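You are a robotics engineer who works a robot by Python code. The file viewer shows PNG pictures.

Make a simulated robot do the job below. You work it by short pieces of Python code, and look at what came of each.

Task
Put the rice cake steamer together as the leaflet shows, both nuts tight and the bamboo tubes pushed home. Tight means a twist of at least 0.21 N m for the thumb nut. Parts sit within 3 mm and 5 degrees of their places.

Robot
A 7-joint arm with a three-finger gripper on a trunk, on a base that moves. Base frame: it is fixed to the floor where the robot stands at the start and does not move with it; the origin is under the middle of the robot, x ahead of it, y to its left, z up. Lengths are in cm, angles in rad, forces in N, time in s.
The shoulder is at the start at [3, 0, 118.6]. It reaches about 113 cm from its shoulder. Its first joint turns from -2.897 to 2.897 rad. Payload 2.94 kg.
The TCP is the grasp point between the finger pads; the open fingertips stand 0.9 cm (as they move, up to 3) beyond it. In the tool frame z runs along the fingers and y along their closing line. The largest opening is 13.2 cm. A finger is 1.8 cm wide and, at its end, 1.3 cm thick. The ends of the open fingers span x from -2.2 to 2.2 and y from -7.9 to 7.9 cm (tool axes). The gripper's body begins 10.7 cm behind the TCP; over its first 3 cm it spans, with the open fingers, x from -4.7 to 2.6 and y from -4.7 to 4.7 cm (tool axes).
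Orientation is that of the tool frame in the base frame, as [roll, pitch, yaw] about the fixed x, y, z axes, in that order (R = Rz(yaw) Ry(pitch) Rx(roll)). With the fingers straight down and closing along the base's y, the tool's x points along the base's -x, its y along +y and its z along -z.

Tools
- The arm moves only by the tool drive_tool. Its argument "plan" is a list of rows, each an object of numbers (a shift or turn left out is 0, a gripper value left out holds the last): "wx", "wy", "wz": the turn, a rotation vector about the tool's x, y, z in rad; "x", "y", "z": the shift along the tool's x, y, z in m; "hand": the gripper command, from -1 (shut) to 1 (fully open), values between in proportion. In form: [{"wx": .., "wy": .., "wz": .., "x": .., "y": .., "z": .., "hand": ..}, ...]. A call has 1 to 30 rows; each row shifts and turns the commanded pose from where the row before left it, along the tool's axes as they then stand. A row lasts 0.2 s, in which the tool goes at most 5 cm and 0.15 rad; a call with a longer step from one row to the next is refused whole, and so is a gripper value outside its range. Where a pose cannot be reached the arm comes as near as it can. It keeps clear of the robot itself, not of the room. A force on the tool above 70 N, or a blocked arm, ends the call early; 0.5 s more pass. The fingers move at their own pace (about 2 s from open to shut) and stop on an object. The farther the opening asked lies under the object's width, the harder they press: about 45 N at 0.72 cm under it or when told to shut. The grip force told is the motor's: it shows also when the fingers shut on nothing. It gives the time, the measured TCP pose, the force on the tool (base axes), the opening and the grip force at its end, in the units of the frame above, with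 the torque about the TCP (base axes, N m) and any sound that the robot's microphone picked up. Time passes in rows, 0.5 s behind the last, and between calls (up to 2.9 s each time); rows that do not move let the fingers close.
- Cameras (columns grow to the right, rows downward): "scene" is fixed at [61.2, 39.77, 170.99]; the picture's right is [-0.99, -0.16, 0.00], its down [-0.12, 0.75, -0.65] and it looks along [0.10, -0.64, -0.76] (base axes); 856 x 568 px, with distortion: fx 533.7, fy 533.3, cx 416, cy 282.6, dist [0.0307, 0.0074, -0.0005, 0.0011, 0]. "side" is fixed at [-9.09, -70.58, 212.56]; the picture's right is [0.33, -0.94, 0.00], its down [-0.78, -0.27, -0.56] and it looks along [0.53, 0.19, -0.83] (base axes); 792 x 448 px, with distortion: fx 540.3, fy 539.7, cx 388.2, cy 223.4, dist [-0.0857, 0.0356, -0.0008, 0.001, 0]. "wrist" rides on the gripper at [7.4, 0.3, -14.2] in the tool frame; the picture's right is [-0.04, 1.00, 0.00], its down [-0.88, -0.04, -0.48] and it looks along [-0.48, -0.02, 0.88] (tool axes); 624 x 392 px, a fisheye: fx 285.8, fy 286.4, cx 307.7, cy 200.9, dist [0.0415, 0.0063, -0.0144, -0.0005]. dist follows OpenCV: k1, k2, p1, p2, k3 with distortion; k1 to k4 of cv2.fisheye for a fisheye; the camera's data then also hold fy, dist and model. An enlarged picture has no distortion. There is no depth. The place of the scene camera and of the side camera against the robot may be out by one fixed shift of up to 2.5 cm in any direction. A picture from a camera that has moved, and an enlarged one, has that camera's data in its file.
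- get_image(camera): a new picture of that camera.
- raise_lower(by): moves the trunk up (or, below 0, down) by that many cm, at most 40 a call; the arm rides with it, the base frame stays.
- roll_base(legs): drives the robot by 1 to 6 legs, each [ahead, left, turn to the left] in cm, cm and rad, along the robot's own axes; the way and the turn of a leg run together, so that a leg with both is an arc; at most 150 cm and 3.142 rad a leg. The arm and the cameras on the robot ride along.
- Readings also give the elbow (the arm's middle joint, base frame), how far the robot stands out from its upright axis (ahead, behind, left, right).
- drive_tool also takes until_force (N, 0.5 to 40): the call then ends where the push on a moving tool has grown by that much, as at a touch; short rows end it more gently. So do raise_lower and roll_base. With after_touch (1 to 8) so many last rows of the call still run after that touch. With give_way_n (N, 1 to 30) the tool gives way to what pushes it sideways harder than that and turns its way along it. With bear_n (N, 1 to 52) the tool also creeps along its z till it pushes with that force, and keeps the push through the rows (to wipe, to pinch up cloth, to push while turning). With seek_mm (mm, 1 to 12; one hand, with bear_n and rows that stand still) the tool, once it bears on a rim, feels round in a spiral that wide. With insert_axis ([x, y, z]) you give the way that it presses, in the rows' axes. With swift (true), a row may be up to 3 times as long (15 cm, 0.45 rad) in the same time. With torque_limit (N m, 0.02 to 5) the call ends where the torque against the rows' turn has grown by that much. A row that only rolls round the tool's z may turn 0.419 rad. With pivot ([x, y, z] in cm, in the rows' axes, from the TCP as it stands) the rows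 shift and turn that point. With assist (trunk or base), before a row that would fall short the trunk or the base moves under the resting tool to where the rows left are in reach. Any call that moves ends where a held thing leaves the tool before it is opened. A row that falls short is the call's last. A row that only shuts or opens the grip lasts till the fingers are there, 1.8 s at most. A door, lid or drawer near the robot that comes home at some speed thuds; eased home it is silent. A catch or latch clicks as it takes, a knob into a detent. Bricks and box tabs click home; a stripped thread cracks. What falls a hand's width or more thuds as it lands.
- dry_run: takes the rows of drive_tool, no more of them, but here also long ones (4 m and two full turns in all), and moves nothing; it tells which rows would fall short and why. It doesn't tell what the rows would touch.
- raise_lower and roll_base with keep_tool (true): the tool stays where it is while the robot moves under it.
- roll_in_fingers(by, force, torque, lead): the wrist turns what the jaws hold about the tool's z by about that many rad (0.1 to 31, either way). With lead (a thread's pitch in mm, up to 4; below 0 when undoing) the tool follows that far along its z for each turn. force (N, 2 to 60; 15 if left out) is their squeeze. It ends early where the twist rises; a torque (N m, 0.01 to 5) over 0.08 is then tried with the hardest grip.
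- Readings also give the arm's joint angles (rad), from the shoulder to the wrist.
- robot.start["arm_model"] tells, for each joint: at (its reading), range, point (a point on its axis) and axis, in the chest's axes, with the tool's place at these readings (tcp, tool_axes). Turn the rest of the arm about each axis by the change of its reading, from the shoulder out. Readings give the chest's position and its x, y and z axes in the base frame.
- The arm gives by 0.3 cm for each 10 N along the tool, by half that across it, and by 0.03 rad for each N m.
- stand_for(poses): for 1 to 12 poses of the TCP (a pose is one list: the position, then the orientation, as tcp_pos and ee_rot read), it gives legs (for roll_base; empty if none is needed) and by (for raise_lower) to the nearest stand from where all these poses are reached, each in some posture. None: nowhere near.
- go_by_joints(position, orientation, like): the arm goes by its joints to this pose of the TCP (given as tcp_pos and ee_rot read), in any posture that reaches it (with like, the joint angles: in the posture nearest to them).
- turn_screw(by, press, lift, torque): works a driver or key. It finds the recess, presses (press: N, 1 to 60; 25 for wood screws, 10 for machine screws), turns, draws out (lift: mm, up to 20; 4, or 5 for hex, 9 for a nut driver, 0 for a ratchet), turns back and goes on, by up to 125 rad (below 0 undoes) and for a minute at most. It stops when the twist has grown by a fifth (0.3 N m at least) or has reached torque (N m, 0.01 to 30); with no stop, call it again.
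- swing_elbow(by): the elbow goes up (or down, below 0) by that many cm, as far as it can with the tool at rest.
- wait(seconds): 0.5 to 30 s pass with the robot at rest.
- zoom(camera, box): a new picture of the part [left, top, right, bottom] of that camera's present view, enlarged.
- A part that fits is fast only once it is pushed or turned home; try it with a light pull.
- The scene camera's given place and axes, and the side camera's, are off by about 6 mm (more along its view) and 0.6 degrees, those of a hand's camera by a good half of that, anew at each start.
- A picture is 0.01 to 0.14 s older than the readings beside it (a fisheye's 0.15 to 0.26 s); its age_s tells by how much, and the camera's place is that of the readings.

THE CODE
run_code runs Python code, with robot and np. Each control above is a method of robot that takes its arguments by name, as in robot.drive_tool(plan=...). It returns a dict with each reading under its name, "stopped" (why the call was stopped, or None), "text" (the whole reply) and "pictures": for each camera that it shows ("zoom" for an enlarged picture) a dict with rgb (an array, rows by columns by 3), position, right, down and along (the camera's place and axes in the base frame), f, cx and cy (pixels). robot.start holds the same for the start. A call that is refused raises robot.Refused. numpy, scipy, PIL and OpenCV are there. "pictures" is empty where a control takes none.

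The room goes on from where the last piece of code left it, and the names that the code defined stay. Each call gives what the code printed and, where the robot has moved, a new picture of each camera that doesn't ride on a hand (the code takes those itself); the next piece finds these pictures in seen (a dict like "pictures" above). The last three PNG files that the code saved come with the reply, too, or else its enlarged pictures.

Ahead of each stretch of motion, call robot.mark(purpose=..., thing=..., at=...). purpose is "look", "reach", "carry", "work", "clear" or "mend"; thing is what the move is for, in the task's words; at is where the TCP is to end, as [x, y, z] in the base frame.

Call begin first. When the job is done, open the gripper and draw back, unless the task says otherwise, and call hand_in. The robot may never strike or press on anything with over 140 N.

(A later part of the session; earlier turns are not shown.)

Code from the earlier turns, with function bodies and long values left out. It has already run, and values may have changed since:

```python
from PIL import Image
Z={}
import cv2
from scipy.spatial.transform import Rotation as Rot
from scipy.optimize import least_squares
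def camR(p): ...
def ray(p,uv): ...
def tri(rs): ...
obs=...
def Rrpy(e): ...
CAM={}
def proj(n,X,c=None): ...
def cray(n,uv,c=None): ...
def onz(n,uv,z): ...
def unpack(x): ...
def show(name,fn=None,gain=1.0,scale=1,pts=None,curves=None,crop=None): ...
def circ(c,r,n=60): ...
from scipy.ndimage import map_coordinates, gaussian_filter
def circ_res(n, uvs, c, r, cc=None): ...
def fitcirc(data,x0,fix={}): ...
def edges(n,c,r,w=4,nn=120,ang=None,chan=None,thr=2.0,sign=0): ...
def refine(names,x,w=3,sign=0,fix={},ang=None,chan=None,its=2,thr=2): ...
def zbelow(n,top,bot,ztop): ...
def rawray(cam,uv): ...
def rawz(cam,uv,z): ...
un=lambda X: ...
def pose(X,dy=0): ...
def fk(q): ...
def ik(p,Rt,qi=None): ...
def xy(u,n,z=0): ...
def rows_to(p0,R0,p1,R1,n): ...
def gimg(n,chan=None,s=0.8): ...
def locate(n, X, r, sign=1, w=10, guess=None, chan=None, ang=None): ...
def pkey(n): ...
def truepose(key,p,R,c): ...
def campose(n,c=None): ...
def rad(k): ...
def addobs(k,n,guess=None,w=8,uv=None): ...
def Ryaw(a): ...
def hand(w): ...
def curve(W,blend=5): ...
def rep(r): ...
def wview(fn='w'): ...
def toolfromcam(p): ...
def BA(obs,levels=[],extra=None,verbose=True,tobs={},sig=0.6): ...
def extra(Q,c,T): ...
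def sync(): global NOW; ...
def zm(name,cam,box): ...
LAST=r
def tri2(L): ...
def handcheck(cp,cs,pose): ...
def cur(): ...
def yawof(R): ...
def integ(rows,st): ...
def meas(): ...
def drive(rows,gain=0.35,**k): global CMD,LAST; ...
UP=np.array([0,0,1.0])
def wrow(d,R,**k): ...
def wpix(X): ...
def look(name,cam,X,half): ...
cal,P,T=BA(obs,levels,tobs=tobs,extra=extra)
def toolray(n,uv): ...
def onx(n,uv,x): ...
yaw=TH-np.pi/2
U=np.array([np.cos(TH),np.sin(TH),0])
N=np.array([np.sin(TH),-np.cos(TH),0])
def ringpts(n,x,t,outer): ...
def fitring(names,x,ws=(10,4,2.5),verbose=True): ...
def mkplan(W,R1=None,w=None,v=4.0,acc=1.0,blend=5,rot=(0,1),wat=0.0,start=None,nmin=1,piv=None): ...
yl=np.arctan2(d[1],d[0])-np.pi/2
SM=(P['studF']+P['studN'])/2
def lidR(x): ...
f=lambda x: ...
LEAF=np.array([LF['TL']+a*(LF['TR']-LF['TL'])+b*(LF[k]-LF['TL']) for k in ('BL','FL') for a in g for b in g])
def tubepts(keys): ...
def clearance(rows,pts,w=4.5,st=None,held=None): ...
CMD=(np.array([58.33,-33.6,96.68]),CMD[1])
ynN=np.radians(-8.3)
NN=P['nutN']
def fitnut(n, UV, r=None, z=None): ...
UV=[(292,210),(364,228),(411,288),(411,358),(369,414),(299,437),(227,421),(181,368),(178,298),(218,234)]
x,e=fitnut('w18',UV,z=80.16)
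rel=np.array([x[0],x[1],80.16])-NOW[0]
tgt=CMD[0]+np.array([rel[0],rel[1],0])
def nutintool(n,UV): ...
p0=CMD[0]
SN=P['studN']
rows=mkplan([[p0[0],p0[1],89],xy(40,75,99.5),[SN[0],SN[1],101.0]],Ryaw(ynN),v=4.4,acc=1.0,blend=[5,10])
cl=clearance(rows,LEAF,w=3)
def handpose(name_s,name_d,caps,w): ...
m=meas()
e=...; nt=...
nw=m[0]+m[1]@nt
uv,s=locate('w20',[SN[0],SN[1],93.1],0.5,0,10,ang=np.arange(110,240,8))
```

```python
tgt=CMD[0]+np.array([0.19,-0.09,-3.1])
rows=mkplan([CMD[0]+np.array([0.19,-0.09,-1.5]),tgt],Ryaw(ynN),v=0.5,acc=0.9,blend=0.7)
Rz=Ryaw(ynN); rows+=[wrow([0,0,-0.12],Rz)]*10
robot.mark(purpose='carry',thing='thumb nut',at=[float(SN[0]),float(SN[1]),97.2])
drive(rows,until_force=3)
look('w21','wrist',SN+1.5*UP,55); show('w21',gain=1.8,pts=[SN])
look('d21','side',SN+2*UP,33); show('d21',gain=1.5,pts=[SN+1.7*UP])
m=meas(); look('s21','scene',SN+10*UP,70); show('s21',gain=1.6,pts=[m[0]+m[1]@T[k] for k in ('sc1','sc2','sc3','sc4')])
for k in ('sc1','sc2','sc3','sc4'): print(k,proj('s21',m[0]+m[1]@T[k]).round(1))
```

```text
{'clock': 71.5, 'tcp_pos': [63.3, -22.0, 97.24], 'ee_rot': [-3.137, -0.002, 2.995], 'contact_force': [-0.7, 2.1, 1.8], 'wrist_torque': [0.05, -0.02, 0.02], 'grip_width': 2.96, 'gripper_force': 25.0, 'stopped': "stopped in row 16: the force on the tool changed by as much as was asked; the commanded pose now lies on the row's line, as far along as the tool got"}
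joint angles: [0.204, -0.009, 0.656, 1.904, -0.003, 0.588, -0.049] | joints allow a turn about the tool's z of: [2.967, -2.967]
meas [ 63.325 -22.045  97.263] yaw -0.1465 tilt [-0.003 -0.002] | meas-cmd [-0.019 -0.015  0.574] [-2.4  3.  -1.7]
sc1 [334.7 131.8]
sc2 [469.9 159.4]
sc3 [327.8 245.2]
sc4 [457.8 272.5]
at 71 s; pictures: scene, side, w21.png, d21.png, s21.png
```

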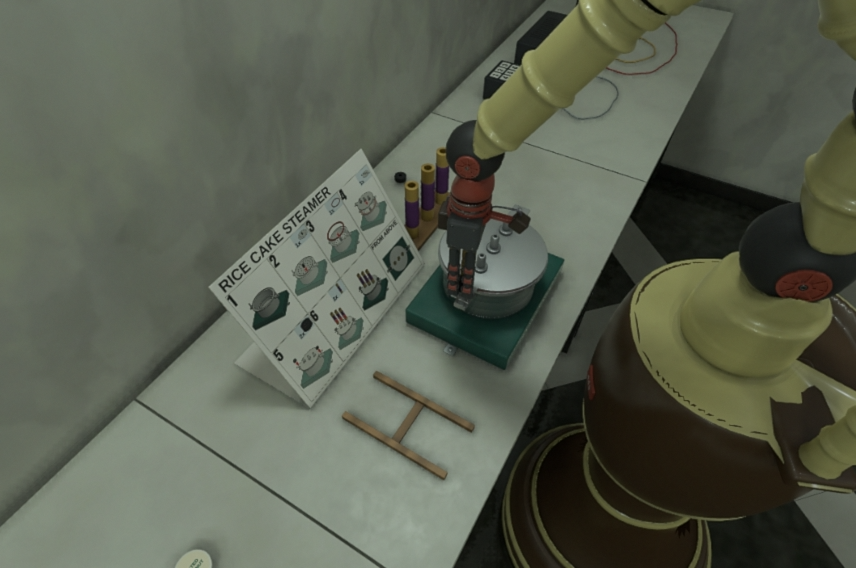

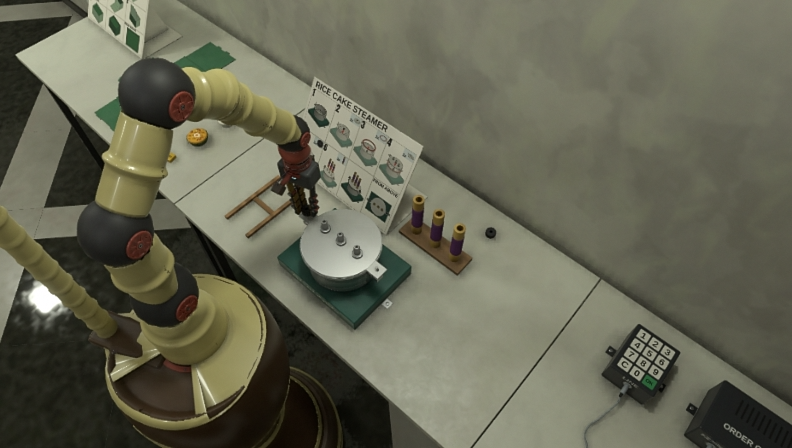

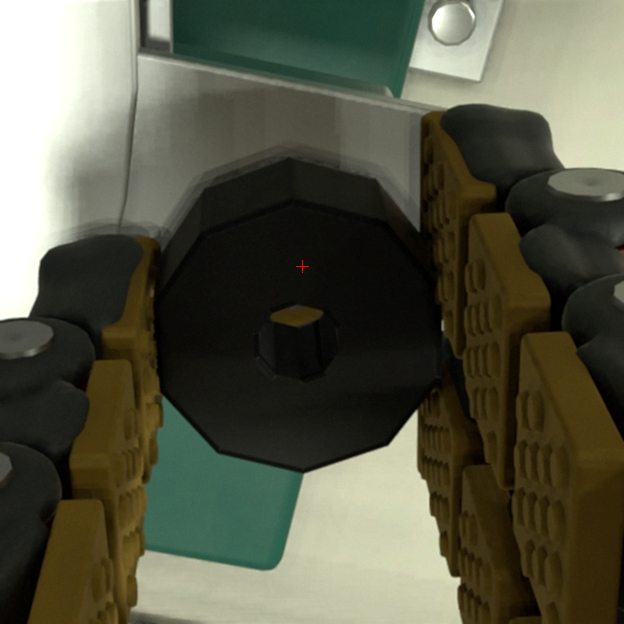

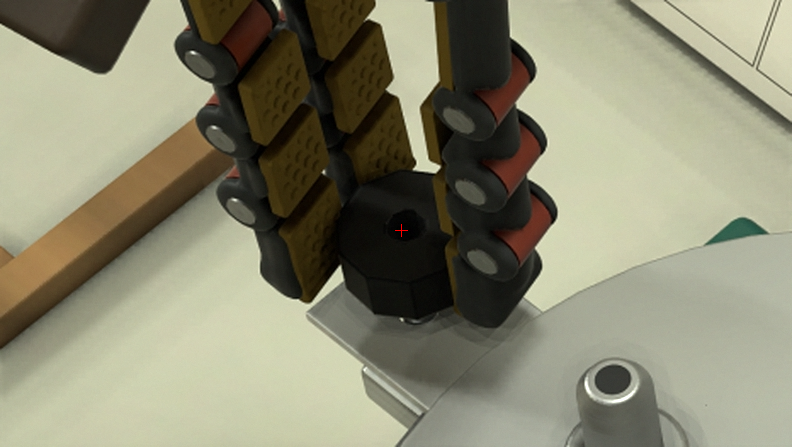

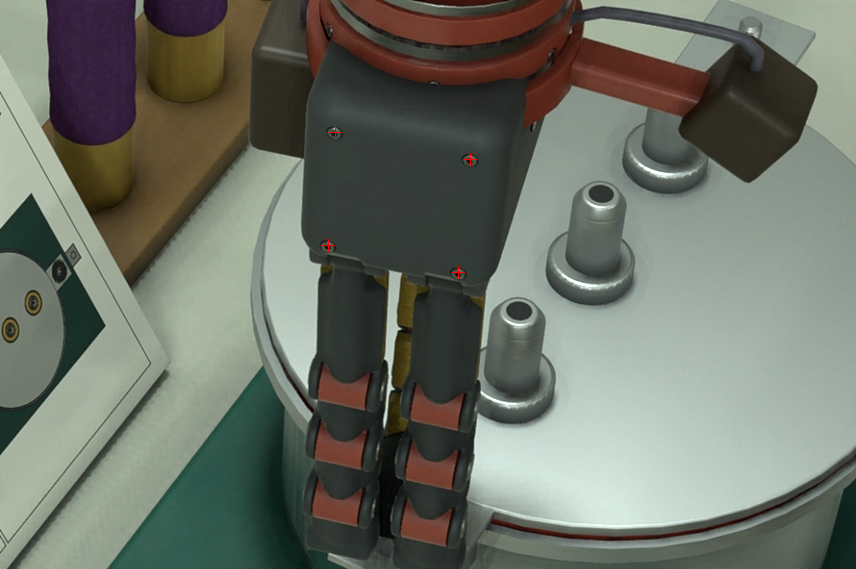

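```python
R=CMD[1]
rows=[wrow([-0.1,0.07,0],R),{'x':0.0}]+[{'wz':0.15}]+[{'wz':0.3}]*8+[{'wz':0.1}]
robot.mark(purpose='work',thing='thumb nut',at=[63.2,-21.97,97.1])
drive(rows,bear_n=5,torque_limit=0.15)
look('w22','wrist',SN+1.5*UP,55); show('w22',gain=1.8,pts=[SN])
look('d22','side',SN+2*UP,33); show('d22',gain=1.5,pts=[SN+1.7*UP])
look('s22','scene',SN+2*UP,40); show('s22',gain=1.8,pts=[SN+1.7*UP])
```

```text
{'clock': 74.3, 'tcp_pos': [63.01, -21.95, 96.66], 'ee_rot': [-3.138, 0.005, 0.341], 'contact_force': [-5.7, 1.6, 5.4], 'wrist_torque': [0.02, 0.09, 0.04], 'grip_width': 2.96, 'gripper_force': 24.9, 'stopped': None}
joint angles: [0.204, -0.002, 0.665, 1.906, 0.002, 0.576, 2.601] | joints allow a turn about the tool's z of: [0.349, -5.585]
meas [ 63.079 -21.943  96.679] yaw -2.8001 tilt [-0.004  0.001] | meas-cmd [-0.146  0.033 -0.584] [ 3.4  1.3 -3.6]
at 74 s; pictures: scene, side, w22.png, d22.png, s22.png
```

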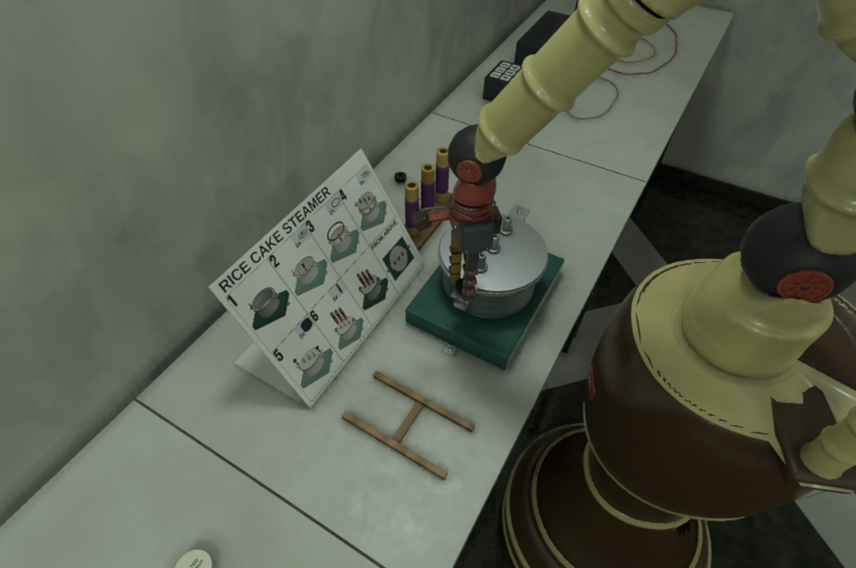

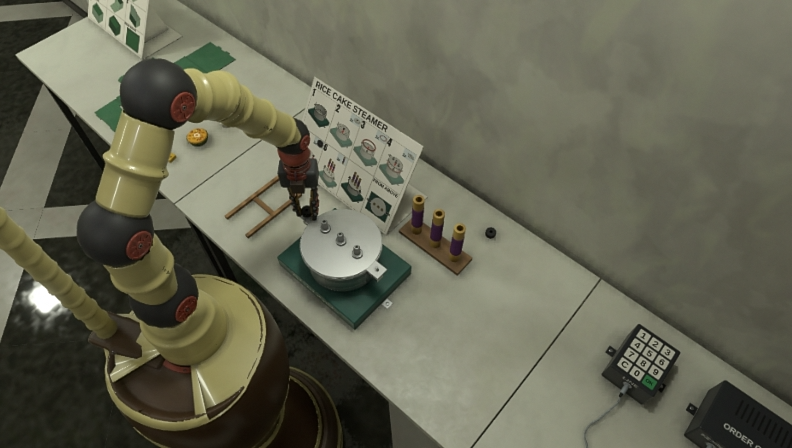

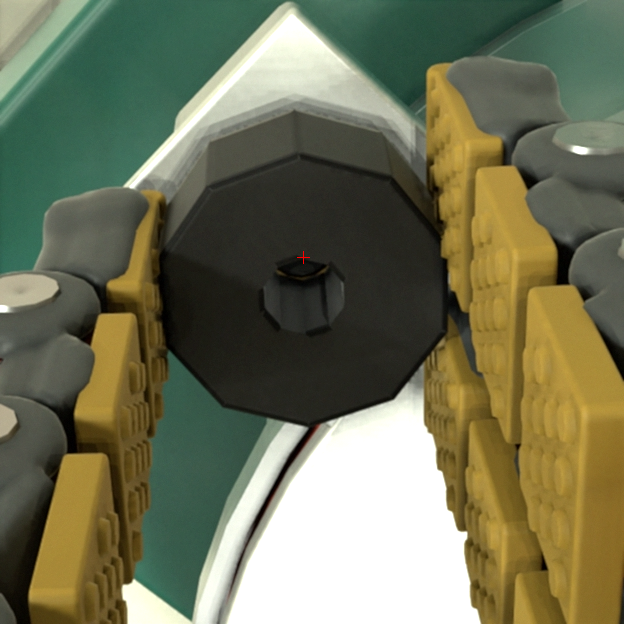

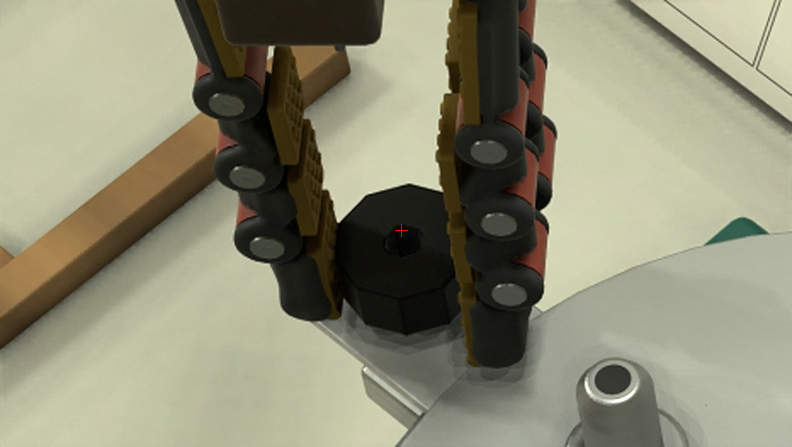

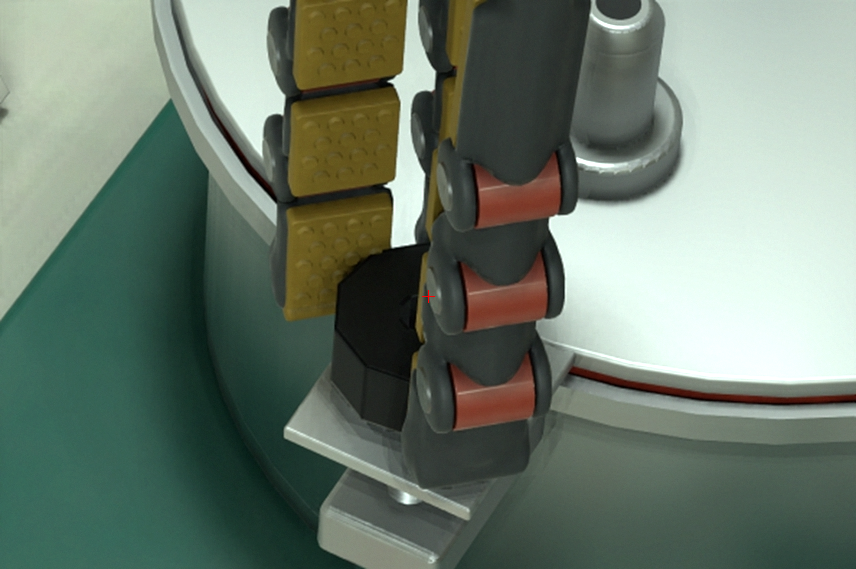

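```python
for n,k in (('w7_N','studN'),('w7_F','studF')):
    o,_=campose(n); e=o-P[k]; e[2]=0; e/=np.linalg.norm(e)
    hs=np.linspace(0.3,2.3,400); q=proj(n,P[k]+0.38*e-np.outer(hs,UP)); v=map_coordinates(gimg(n,s=0.6),[q[:,1],q[:,0]],order=1); v=v-gaussian_filter(v,25)
    ps=np.linspace(0.06,0.25,400); print(n,'pitch',ps[np.argmax([abs((v*np.exp(2j*np.pi*hs/p)).sum()) for p in ps])])
def after(r):
    global LAST,CMD
    LAST=r; rep(r); sync(); m=meas(); CMD=m; print('meas',m[0],'yaw',round(yawof(m[1]),4),'tilt',m[1][:2,2].round(4))
robot.mark(purpose='work',thing='thumb nut',at=[63.17,-21.97,96.1])
after(robot.roll_in_fingers(by=31,force=15,torque=0.32,lead=1.25))
look('w23','wrist',SN+0.7*UP,55); show('w23',gain=1.8,pts=[SN])
look('d23','side',SN+1*UP,33); show('d23',gain=1.5,pts=[SN+0.6*UP])
look('s23','scene',SN+1*UP,40); show('s23',gain=1.8,pts=[SN+0.6*UP])
```

```text
w7_N pitch 0.12476190476190475
w7_F pitch 0.12523809523809523
{'clock': 141.9, 'tcp_pos': [63.25, -21.7, 96.03], 'ee_rot': [3.134, 0.006, 0.333], 'contact_force': [-1.0, -0.5, -0.4], 'wrist_torque': [-0.01, 0.0, 0.0], 'grip_width': 4.44, 'gripper_force': 0.1, 'stopped': None}
mean force: [0.18, -0.16, -0.49] | joint angles: [0.195, 0.005, 0.667, 1.908, -0.017, 0.559, 2.634] | fingers rolled: 18.85 | strokes: 7
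meas [ 63.283 -21.822  96.066] yaw -2.8069 tilt [-0.003 -0.011]
at 142 s; pictures: scene, side, w23.png, d23.png, s23.png
```

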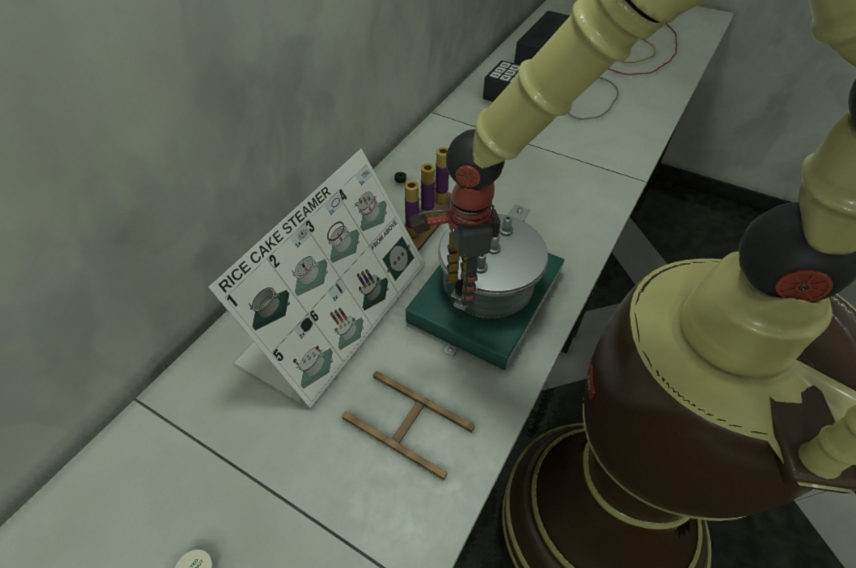

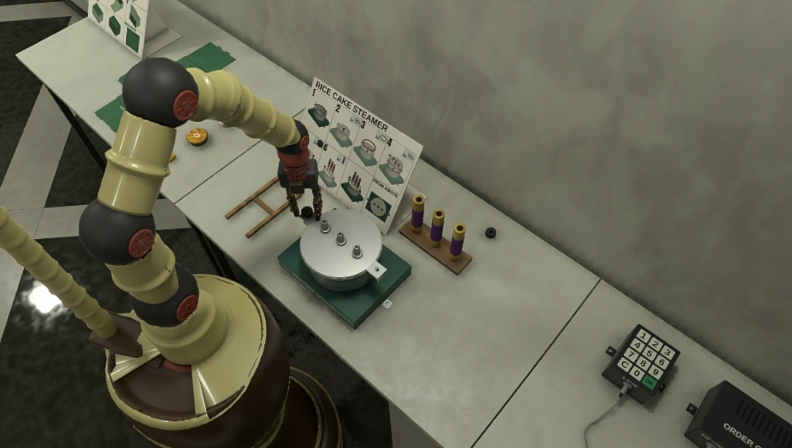

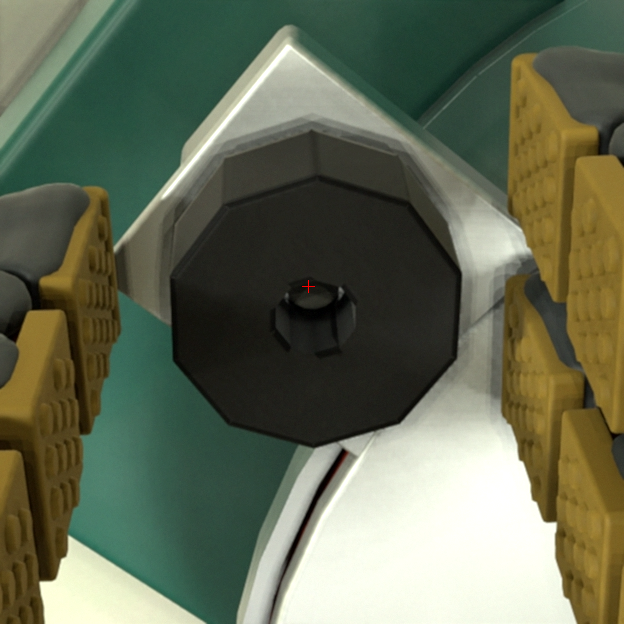

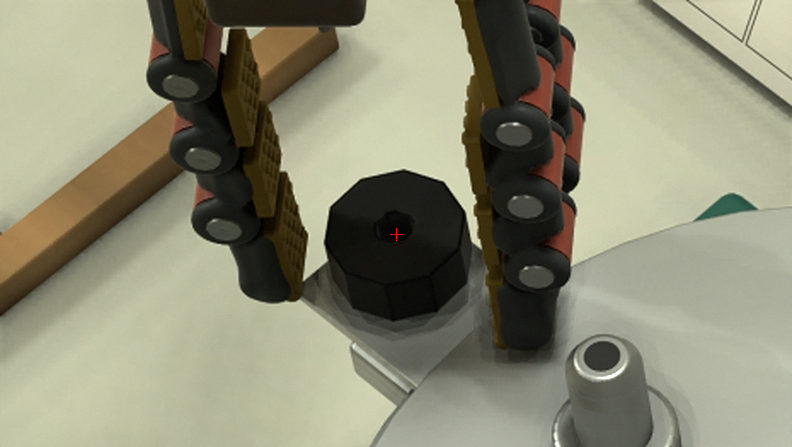

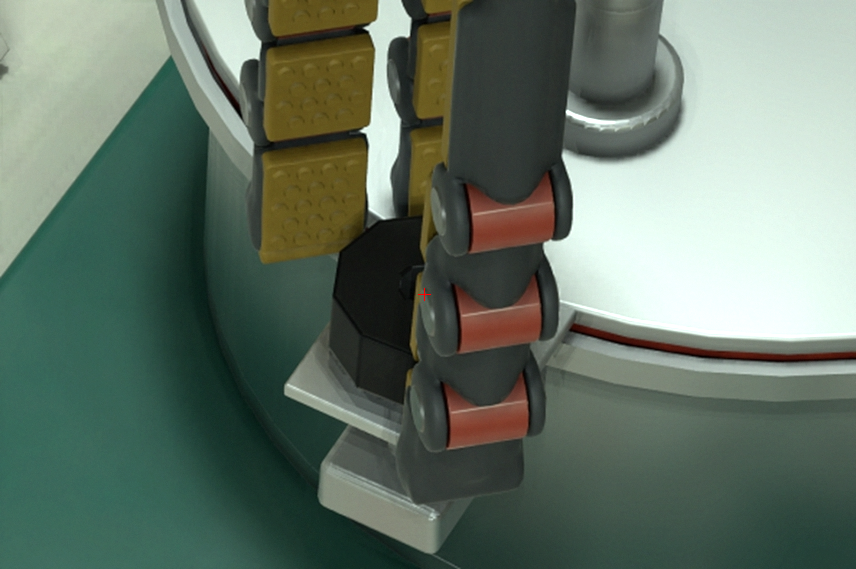

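```python
print(LAST['text'])
def nutz(n,UV,S):
    UV=np.array(UV,float); Q=np.array([onz(n,u,S[2]+.8) for u in UV]); c=Q.mean(0); a=np.arctan2(Q[:,1]-S[1],Q[:,0]-S[0]) 
    a0=np.angle(np.exp(10j*a).mean())/10; k=np.round((a-a0)/(np.pi/5))
    def f(x):
        t=x[3]+k*np.pi/5
        return np.r_[(proj(n,np.stack([x[0]+1.6*np.cos(t),x[1]+1.6*np.sin(t),x[2]+0*t],1))-UV).ravel(),(x[:2]-S[:2])/0.01]
    s=least_squares(f,[S[0],S[1],S[2]+.8,a0]); return s.x
SNf=tri2([o for o in obs['studN'] if CAM[o[0]][0]!='wrist'])[0]
print('now',nutz('d23',[(404,170),(443,182),(465,211),(460,246),(430,274),(386,284),(347,272),(325,243),(330,207),(360,179)],SNf))
print('before',nutz('d22',[(407,184),(367,196),(341,225),(339,261),(361,289),(401,299),(441,288)],SNf))
print('tri',tri2([('d23',(395,227)),('s23',(424,283))]))
UV=[(316,178),(408,200),(462,272),(458,358),(400,423),(314,446),(228,424),(173,360),(171,276),(227,205)]
x,e=fitnut('w23',UV,r=1.6,z=95.1); print(x,NOW[0],x[:3]-NOW[0],NOW[1].T@(x[:3]-NOW[0]))
```

```text
clock: 141.9
tcp_pos: [63.25, -21.7, 96.03]
ee_rot: [3.134, 0.006, 0.333]
contact_force: [-1.0, -0.5, -0.4]
mean force: [0.18, -0.16, -0.49]
wrist_torque: [-0.01, 0.0, 0.0]
grip_width: 4.44
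gripper_force: 0.1
joint angles: [0.195, 0.005, 0.667, 1.908, -0.017, 0.559, 2.634]
elbow: [37.93, -16.88, 155.77]
trunk travel left (down, up): [-25.0, 29.0]
robot x, y, heading: [17.55, -13.99, 0.007]
stands out: [54.8, 29.7, 27.4, 27.4]
chest position: [18.3, -13.59, 118.42]
chest axes: [[1.0, 0.0061, -0.0035], [-0.0061, 1.0, -0.0003], [0.0035, 0.0003, 1.0]]
fingers rolled: 18.85
strokes: 7
now [ 63.159 -21.977  95.172   0.304]
before [ 63.166 -21.987  95.535   0.365]
tri (array([ 63.156, -21.975,  95.162]), array([0., 0.]))
[ 63.177 -21.997  95.128   0.299] [ 63.316 -21.943  96.101] [-0.139 -0.053 -0.973] [-0.144 -0.006  0.974]
at 142 s; pictures: none, as the robot has not moved
```

```python
robot.mark(purpose='work',thing='thumb nut',at=[63.17,-21.97,96.0])
drive([wrow([-0.08,-0.04,0.16],CMD[1])])
after(robot.roll_in_fingers(by=25,force=15,torque=0.32,lead=1.25))
look('w24','wrist',SN+0.7*UP,55); show('w24',gain=1.8,pts=[SN])
look('d24','side',SN+1*UP,33); show('d24',gain=1.5,pts=[SN+0.6*UP])
look('s24','scene',SN+1*UP,40); show('s24',gain=1.8,pts=[SN+0.6*UP])
```

```text
{'clock': 142.4, 'tcp_pos': [63.07, -21.78, 96.28], 'ee_rot': [3.135, 0.005, 0.334], 'contact_force': [0.2, -0.4, -0.8], 'wrist_torque': [0.01, 0.03, 0.03], 'grip_width': 4.44, 'gripper_force': 0.1, 'stopped': None}
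joint angles: [0.195, 0.002, 0.667, 1.911, -0.016, 0.562, 2.634] | joints allow a turn about the tool's z of: [0.349, -5.585]
meas [ 63.214 -21.836  96.244] yaw -2.8078 tilt [-0.003 -0.009] | meas-cmd [0.011 0.026 0.019] [ 1.4  0.4 -0.8]
{'clock': 187.4, 'tcp_pos': [63.1, -21.75, 96.05], 'ee_rot': [-3.129, -0.001, 2.413], 'contact_force': [-0.3, -0.4, -0.7], 'wrist_torque': [0.0, -0.03, -0.01], 'grip_width': 4.47, 'gripper_force': 0.0, 'stopped': 'the twist at the wrist rose to the torque asked for'}
mean force: [-0.14, 0.04, -0.3] | joint angles: [0.194, 0.012, 0.661, 1.909, -0.017, 0.564, 0.557] | fingers rolled: 8.343 | strokes: 5
meas [ 63.138 -21.759  96.004] yaw -0.7291 tilt [-0.01  -0.009]
at 187 s; pictures: scene, side, w24.png, d24.png, s24.png
```

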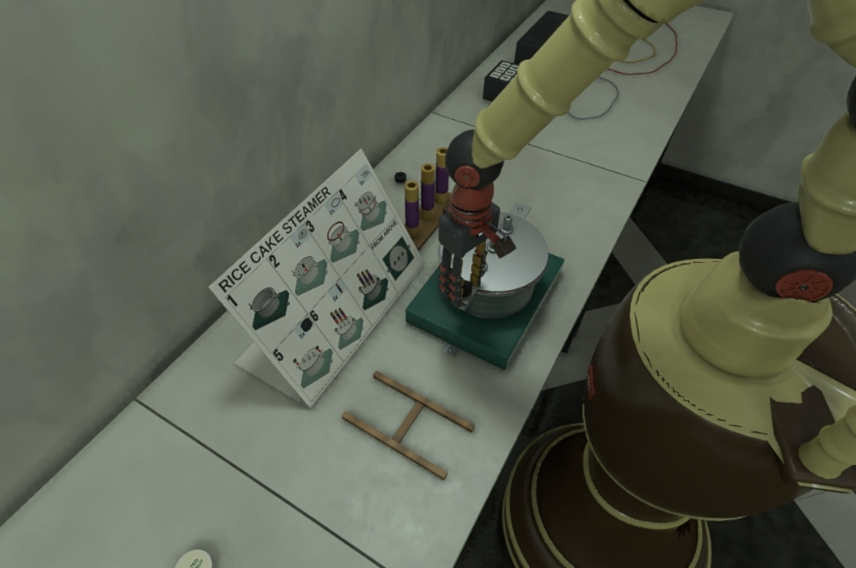

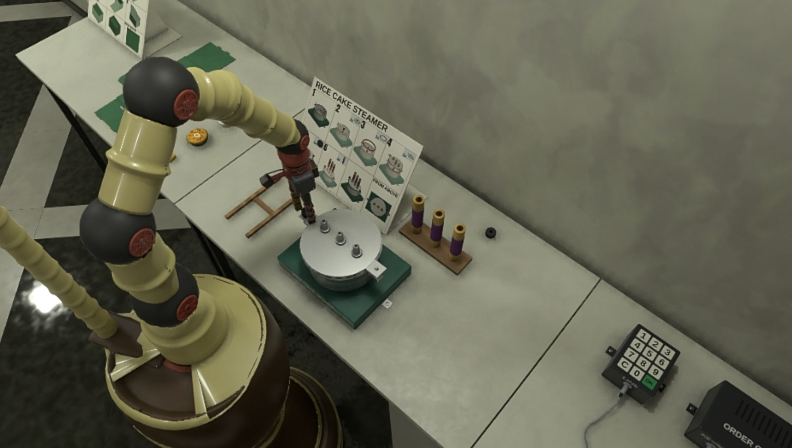

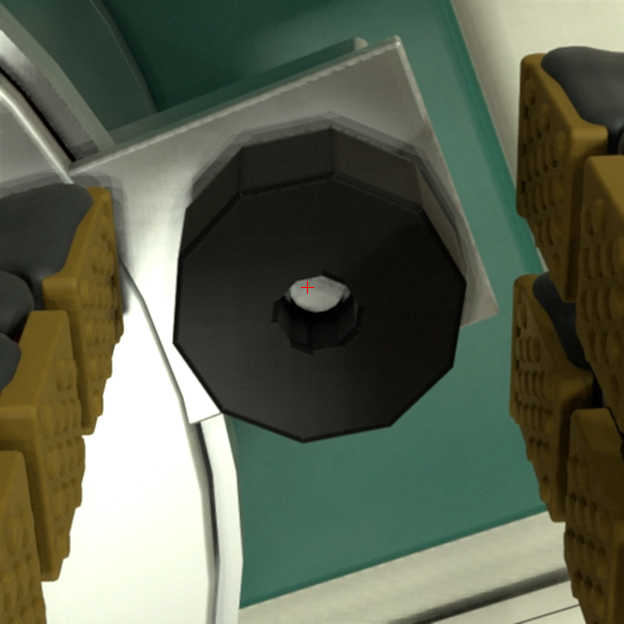

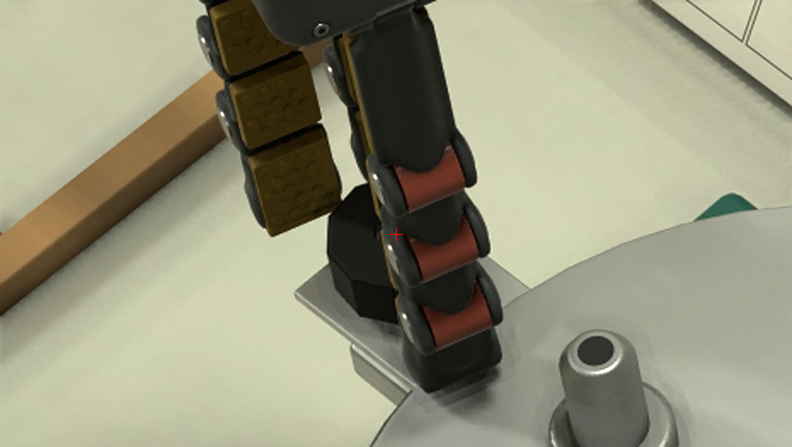

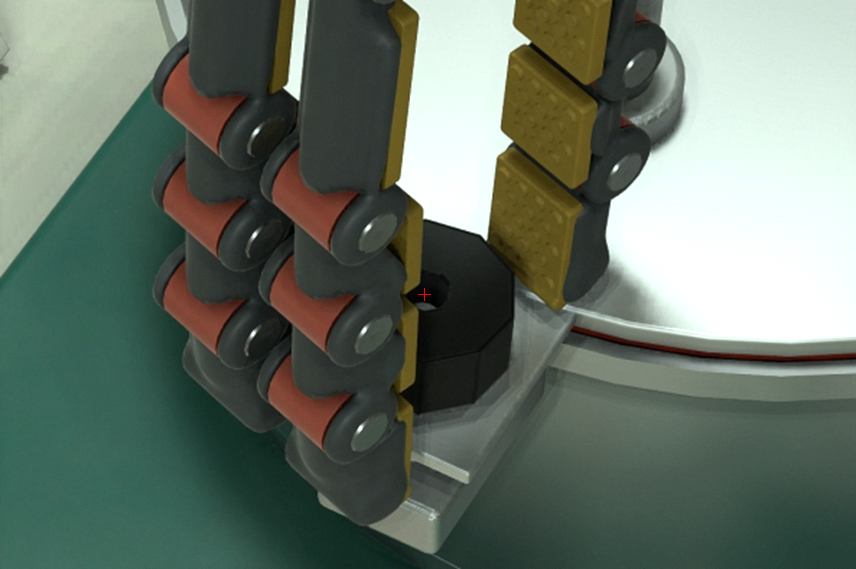

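```python
UV=[(333,177),(421,209),(466,287),(453,369),(390,427),(304,441),(221,412),(174,342),(180,258),(241,194)]
x,e=fitnut('w24',UV,r=1.6,z=95.0); print('wrist nut',x,e,NOW[1].T@(x[:3]-NOW[0]))
print('scene nut',nutz('s24',[(481,236),(513,273),(511,319),(477,352),(423,360)],SNf))
LIDC=np.array([SM[0],SM[1],96.75])
def nozzles(tag,keys=(-1,0,1)):
    out={}
    for j in keys:
        X=LIDC+j*5.8*U; L=[]
        for cam,h in (('scene',36),('side',33)):
            n='%s%s%d'%(cam[:2],tag,j); look(n,cam,X,h); uv,s=locate(n,X,0.38,1,16)
            if s>3: L.append((n,tuple(uv)))
        if len(L)==2: out[j],e=tri2(L); print(j,out[j],un(out[j]-LIDC),e)
    return out
nz=nozzles('24')
print('on table',[tri2([o for o in obs[k] if CAM[o[0]][0]!='wrist'])[0] for k in ('nozF','nozM','nozN','holeF','holeN','nutF','nutN')])
print('lid thickness',zbelow('w14_holeF',(103,162),(112,152),78.65)[1]-78.65, zbelow('w14_holeN',(473,157),(457,149),78.65)[1]-78.65)
look('s24b','scene',SM,85); show('s24b',gain=1.6)
look('d24b','side',SM,62); show('d24b',gain=1.3)
```

```text
wrist nut [ 63.296 -21.947  94.775  -0.238] 2.4309287159527457 [-0.211 -0.037  1.184]
scene nut [ 63.159 -21.984  94.98   -0.251]
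on table [array([ 42.275, -72.627,  82.305]), array([ 43.652, -66.989,  82.315]), array([ 45.032, -61.357,  82.328]), array([ 40.651, -79.242,  78.618]), array([ 46.63 , -54.769,  78.653]), array([ 83.371, -69.655,  80.158]), array([100.725,   3.821,  80.158])]
lid thickness -0.206952994917458 -0.29573245956210314
at 187 s; pictures: s24b.png, d24b.png
```

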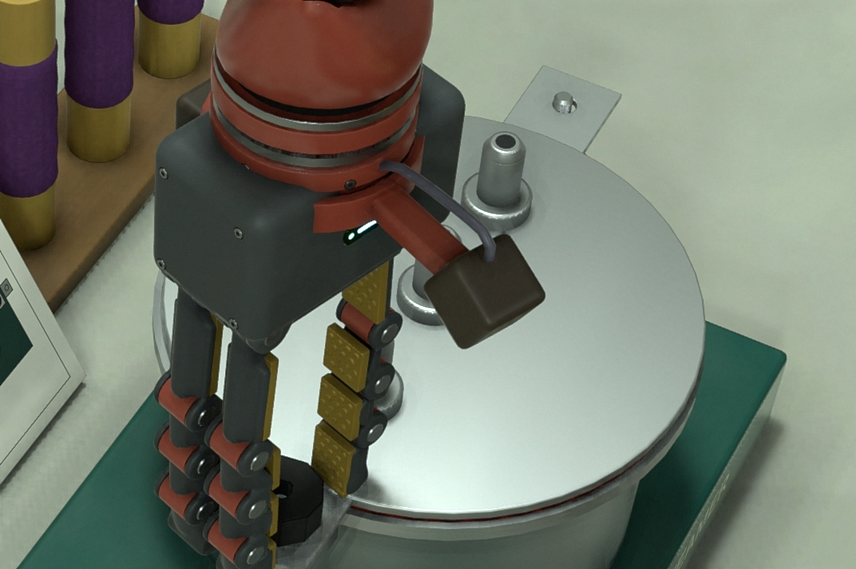

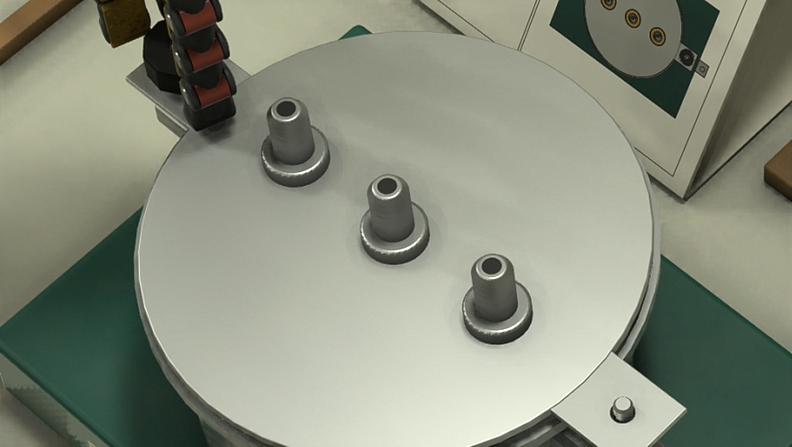

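```python
look('s24F','scene',P['studF'],36); look('d24F','side',P['studF'],33)
ims=[]
for n in ('s24F','d24F'):
    im=np.clip(Z[n]['rgb']*1.5,0,255).astype(np.uint8); h,w_=im.shape[:2]; ims.append(cv2.resize(im[h//2-130:h//2+130,w_//2-160:w_//2+160],None,fx=2,fy=2,interpolation=cv2.INTER_CUBIC))
Image.fromarray(np.hstack(ims)).save('m2.png')
L=[]
for n,g in (('s24b',(506,141)),('d24b',(491,265))):
    uv,s=locate(n,LIDC-5.8*U,0.38,1,2,guess=g); L.append((n,uv))
print(tri2(L), un(tri2(L)[0]-LIDC))
for a,b in (((543,65),(686,409)),):
    X,e=tri2([('s24b',a),('d24b',b)]); print(X,e)
X,e=tri2([('s16F',(146+228,63+134)),('d16F',(327+196,146+74))]); print('same corner while held',X,e)
print(onz('s17',(539,77),X[2]-1.98))
```

```text
(array([ 56.062, -38.853,  97.33 ]), array([0., 0.])) [-5.736 -0.096  0.58 ]
[ 54.378 -47.549  93.858] [0.01 0.01]
same corner while held [ 54.611 -47.53   94.999] [0.03 0.03]
[ 54.45  -47.741  93.019]
at 187 s; pictures: m2.png
```

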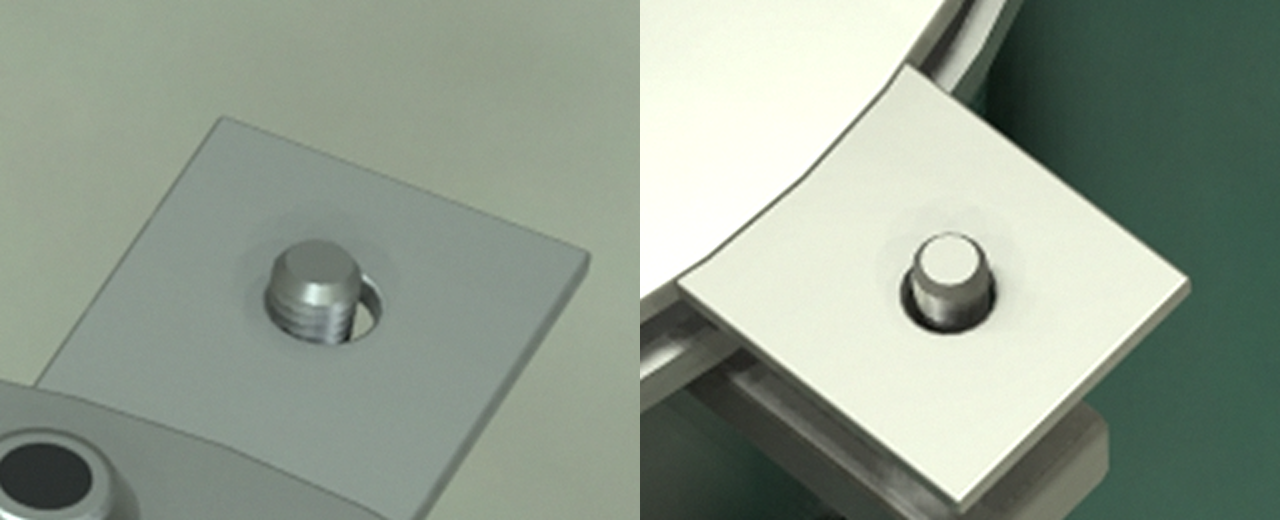

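```python
LP={'hF':[0,-12.595,0],'hN':[0,12.595,0],'nF':[0,-5.8,3.68],'nM':[0,0,3.68],'nN':[0,5.8,3.68]}
# ear corners in the lid frame, from the pictures taken while it lay on the table
Rl0=Rot.from_euler('z',yl).as_matrix(); c0=np.array([43.646,-67.012,78.645])
for nm,n,uv in (('F+','s_lid',(450,71)),('F-','s_lid',(532,89)),('N+','d_lid',(199,67)),('N-','d_lid',(168,111))):
    LP[nm]=Rl0.T@(onz(n,uv,78.645)-c0); print(nm,LP[nm])
def fitlid(O,x0=None):
    O2=[]
    for k,n,uv in O:
        if k[0]=='n': uv=locate(n,LIDC+LP[k][1]*U,0.38,1,2,guess=uv)[0]
        O2.append((k,n,np.array(uv,float)))
    f=lambda x: np.concatenate([proj(n,x[:3]+lidR(x)@LP[k])-uv for k,n,uv in O2])
    s=least_squares(f,[SM[0],SM[1],93.1,0,0,yaw],loss='soft_l1'); x=s.x
    print('centre',un(x[:3]-[SM[0],SM[1],0]),'tilt about U,N mrad',round(1000*(x[3]*U[0]+x[4]*U[1]),1),round(1000*(x[3]*N[0]+x[4]*N[1]),1),'yaw',round(x[5]-yaw,4),'res',np.abs(s.fun).max().round(1))
    print('  hole z',[(x[:3]+lidR(x)@LP[k])[2].round(2) for k in ('hF','hN')],'rim z',[(x[:3]+lidR(x)@v)[2].round(2) for v in ([0,10.3,0],[10.3,0,0],[-10.3,0,0])])
    return x
xb=fitlid([('nN','d23',(602,355)),('nN','s20',(596,68)),('nN','s21',(519,311)),('nM','s21',(601,194)),('nN','d20',(610,405)),('N+','s20',(302,445)),('N-','s20',(464,517)),('N-','d20',(309,343)),('F+','s17',(539,77)),('F-','s17',(616,104))])
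xa=fitlid([('nN','d24',(595,350)),('nN','d24b',(286,108)),('nM','d24b',(387,186)),('nF','d24b',(491,265)),('nF','s24b',(506,141)),('F+','s24b',(543,65)),('F-','s24b',(621,94)),('F+','d24b',(686,409)),('N-','d24',(295,295)),('N-','s24',(469,474))])
look('w24b','wrist',SM+5*U-1.3*UP,120); show('w24b',gain=1.3)
look('s24c','scene',SM-1.5*UP-10*N+3*U,40); show('s24c',gain=1.8)
look('d24c','side',SM-1.5*UP-7*N-7*U,33); show('d24c',gain=1.6)
```

```text
F+ [  1.746 -14.198   0.   ]
F- [ -1.77  -14.287   0.   ]
N+ [ 1.698 14.349 -0.   ]
N- [-1.731 14.382 -0.   ]
centre [-0.126 -0.04  93.199] tilt about U,N mrad 2.4 -4.2 yaw 0.004 res 4.1
  hole z [np.float64(93.25), np.float64(93.15)] rim z [np.float64(93.16), np.float64(93.17), np.float64(93.22)]
centre [-0.107 -0.12  93.471] tilt about U,N mrad 6.3 -33.9 yaw 0.0016 res 2.8
  hole z [np.float64(93.9), np.float64(93.04)] rim z [np.float64(93.12), np.float64(93.41), np.float64(93.54)]
at 187 s; pictures: w24b.png, s24c.png, d24c.png
```

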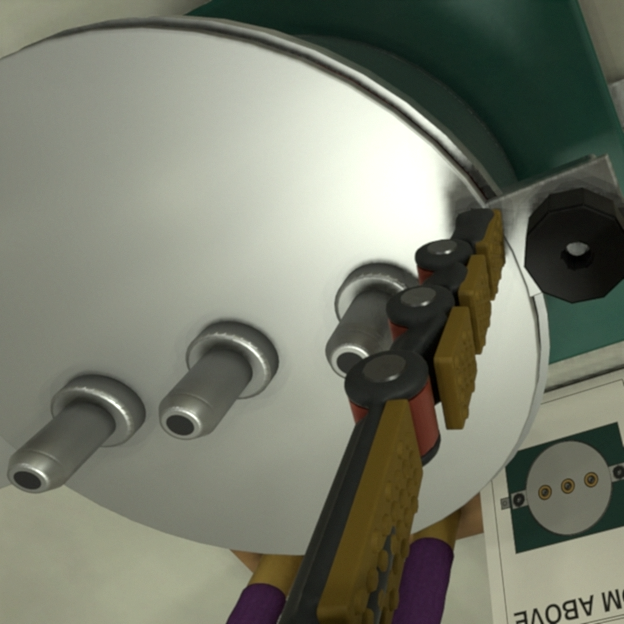

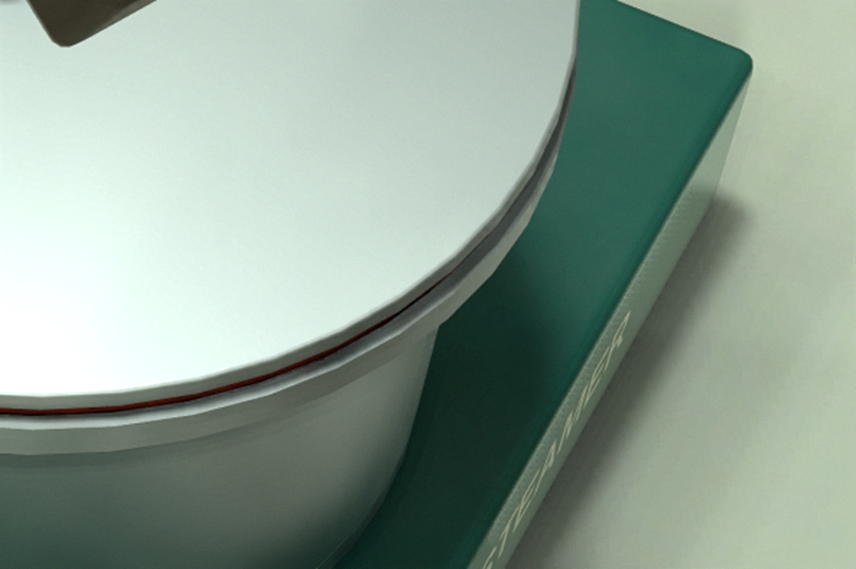

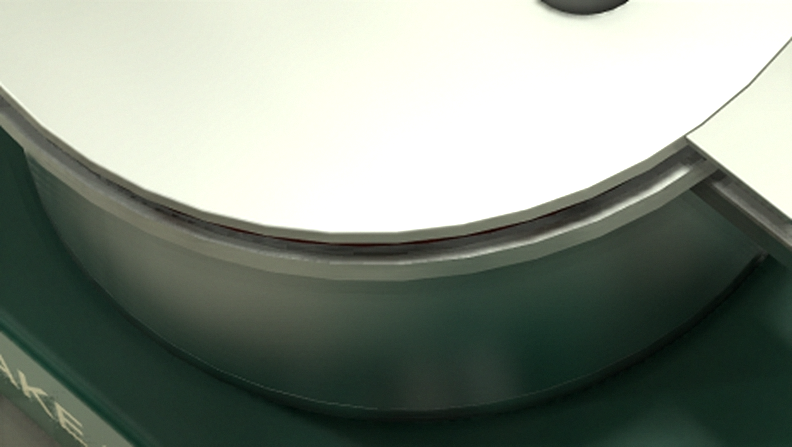

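```python
R1=Ryaw(0.697-np.pi/2)
tgt=CMD[0]+CMD[1]@np.array([-0.17,-0.03,0])+0.1*UP; print(tgt)
rows=mkplan([tgt],R1,v=1,acc=0.1,nmin=2); print(len(rows))
robot.mark(purpose='mend',thing='thumb nut',at=tgt.round(2).tolist())
drive(rows+[{'x':0.0},{'hand':-1.0}])
drive([{'wz':-0.1,'z':-0.00002}]+[{'wz':-0.2,'z':-0.00004}]*7+[{'wz':-0.1,'z':-0.00002}])
def farear(tag):
    look('sF'+tag,'scene',P['studF'],36); look('dF'+tag,'side',P['studF'],33); ims=[]
    for n in ('sF'+tag,'dF'+tag):
        im=np.clip(Z[n]['rgb']*1.5,0,255).astype(np.uint8); h,w_=im.shape[:2]; ims.append(cv2.resize(im[h//2-130:h//2+130,w_//2-160:w_//2+160],None,fx=2,fy=2,interpolation=cv2.INTER_CUBIC))
    Image.fromarray(np.hstack(ims)).save('m2.png')
farear('25')
LIDC=np.array([SM[0],SM[1],96.85])
def nozF(tag):
    L=[]
    for cam,h in (('scene',36),('side',33)):
        n=cam[:2]+'nz'+tag; X=LIDC-5.9*U+0.2*UP; look(n,cam,X,h); uv,s=locate(n,X,0.38,1,20); L.append((n,uv))
    X,e=tri2(L); print('far nozzle',un(X-LIDC),e); return X
nozF('25');
```

```text
[ 63.245 -21.894  96.104]
3
{'clock': 189.7, 'tcp_pos': [63.22, -22.09, 96.08], 'ee_rot': [-3.138, 0.003, 2.265], 'contact_force': [-2.3, -2.5, 1.3], 'wrist_torque': [-0.06, 0.03, -0.04], 'grip_width': 3.0, 'gripper_force': 44.3, 'stopped': None}
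mean force: [-0.78, -1.2, 0.36] | joint angles: [0.201, 0.009, 0.661, 1.909, -0.005, 0.559, 0.686] | joints allow a turn about the tool's z of: [2.269, -3.665]
meas [ 63.244 -22.048  96.151] yaw -0.8759 tilt [-0.001 -0.003] | meas-cmd [-0.001 -0.154  0.046] [-3.   1.2 -2.1]
{'clock': 191.9, 'tcp_pos': [63.3, -21.78, 96.28], 'ee_rot': [-3.139, -0.001, -2.412], 'contact_force': [-0.6, 3.4, 1.5], 'wrist_torque': [0.01, -0.04, -0.09], 'grip_width': 3.0, 'gripper_force': 44.7, 'stopped': None}
joint angles: [0.202, 0.009, 0.66, 1.911, 0.0, 0.557, -0.927] | joints allow a turn about the tool's z of: [3.84, -2.094]
meas [ 63.332 -21.855  96.162] yaw 0.7304 tilt [ 0.    -0.001] | meas-cmd [0.087 0.094 0.01 ] [-0.4 -0.5  4.9]
far nozzle [-5.817 -0.088  0.241] [0. 0.]
at 192 s; pictures: scene, side, m2.png
```

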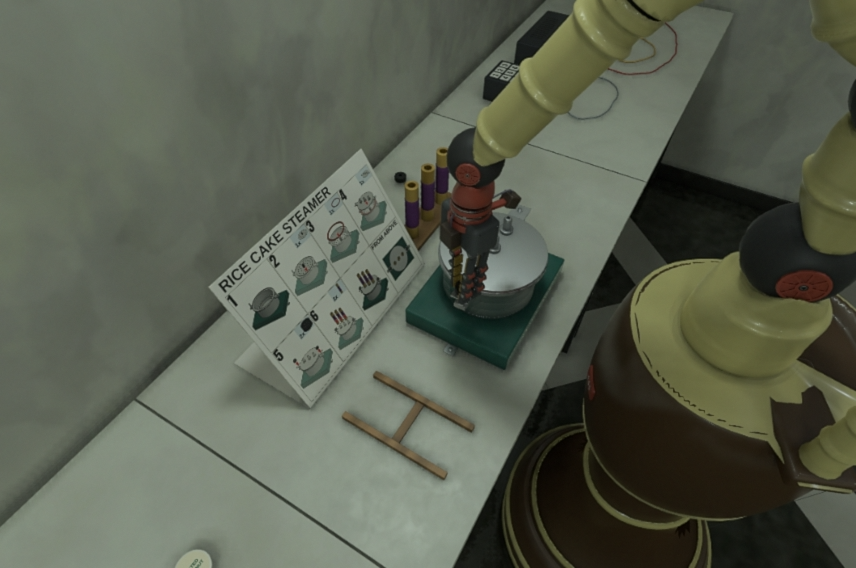

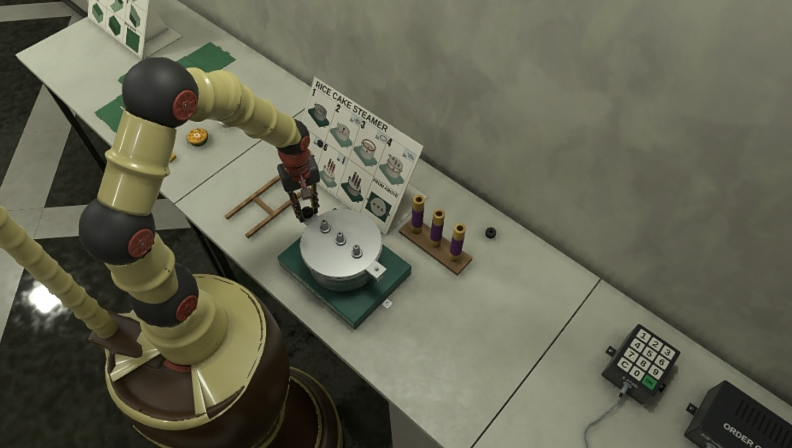

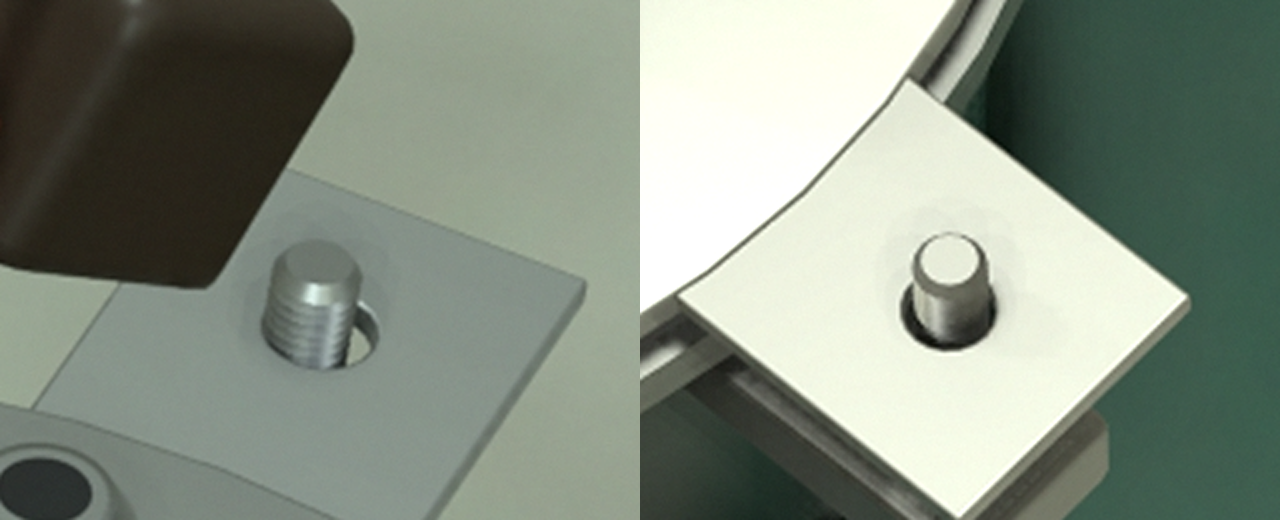

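```python
robot.mark(purpose='mend',thing='thumb nut',at=[63.25,-21.9,96.15])
drive([{'wz':-0.1,'z':-0.00002}]+[{'wz':-0.25,'z':-0.00005}]*5+[{'wz':-0.15,'z':-0.00003}])
farear('26'); nozF('26');
```

```text
{'clock': 193.6, 'tcp_pos': [63.13, -21.68, 96.22], 'ee_rot': [-3.141, 0.003, -0.912], 'contact_force': [-2.9, 2.9, 1.9], 'wrist_torque': [0.25, 0.01, -0.08], 'grip_width': 3.0, 'gripper_force': 44.8, 'stopped': None}
joint angles: [0.202, 0.009, 0.66, 1.911, 0.007, 0.562, -2.429] | joints allow a turn about the tool's z of: [5.411, -0.524]
meas [ 63.175 -21.72   96.197] yaw 2.2291 tilt [-0.002  0.002] | meas-cmd [-0.1    0.196  0.011] [2.8 1.7 1.9]
far nozzle [-5.863 -0.082  0.071] [0. 0.]
at 194 s; pictures: scene, side, m2.png
```

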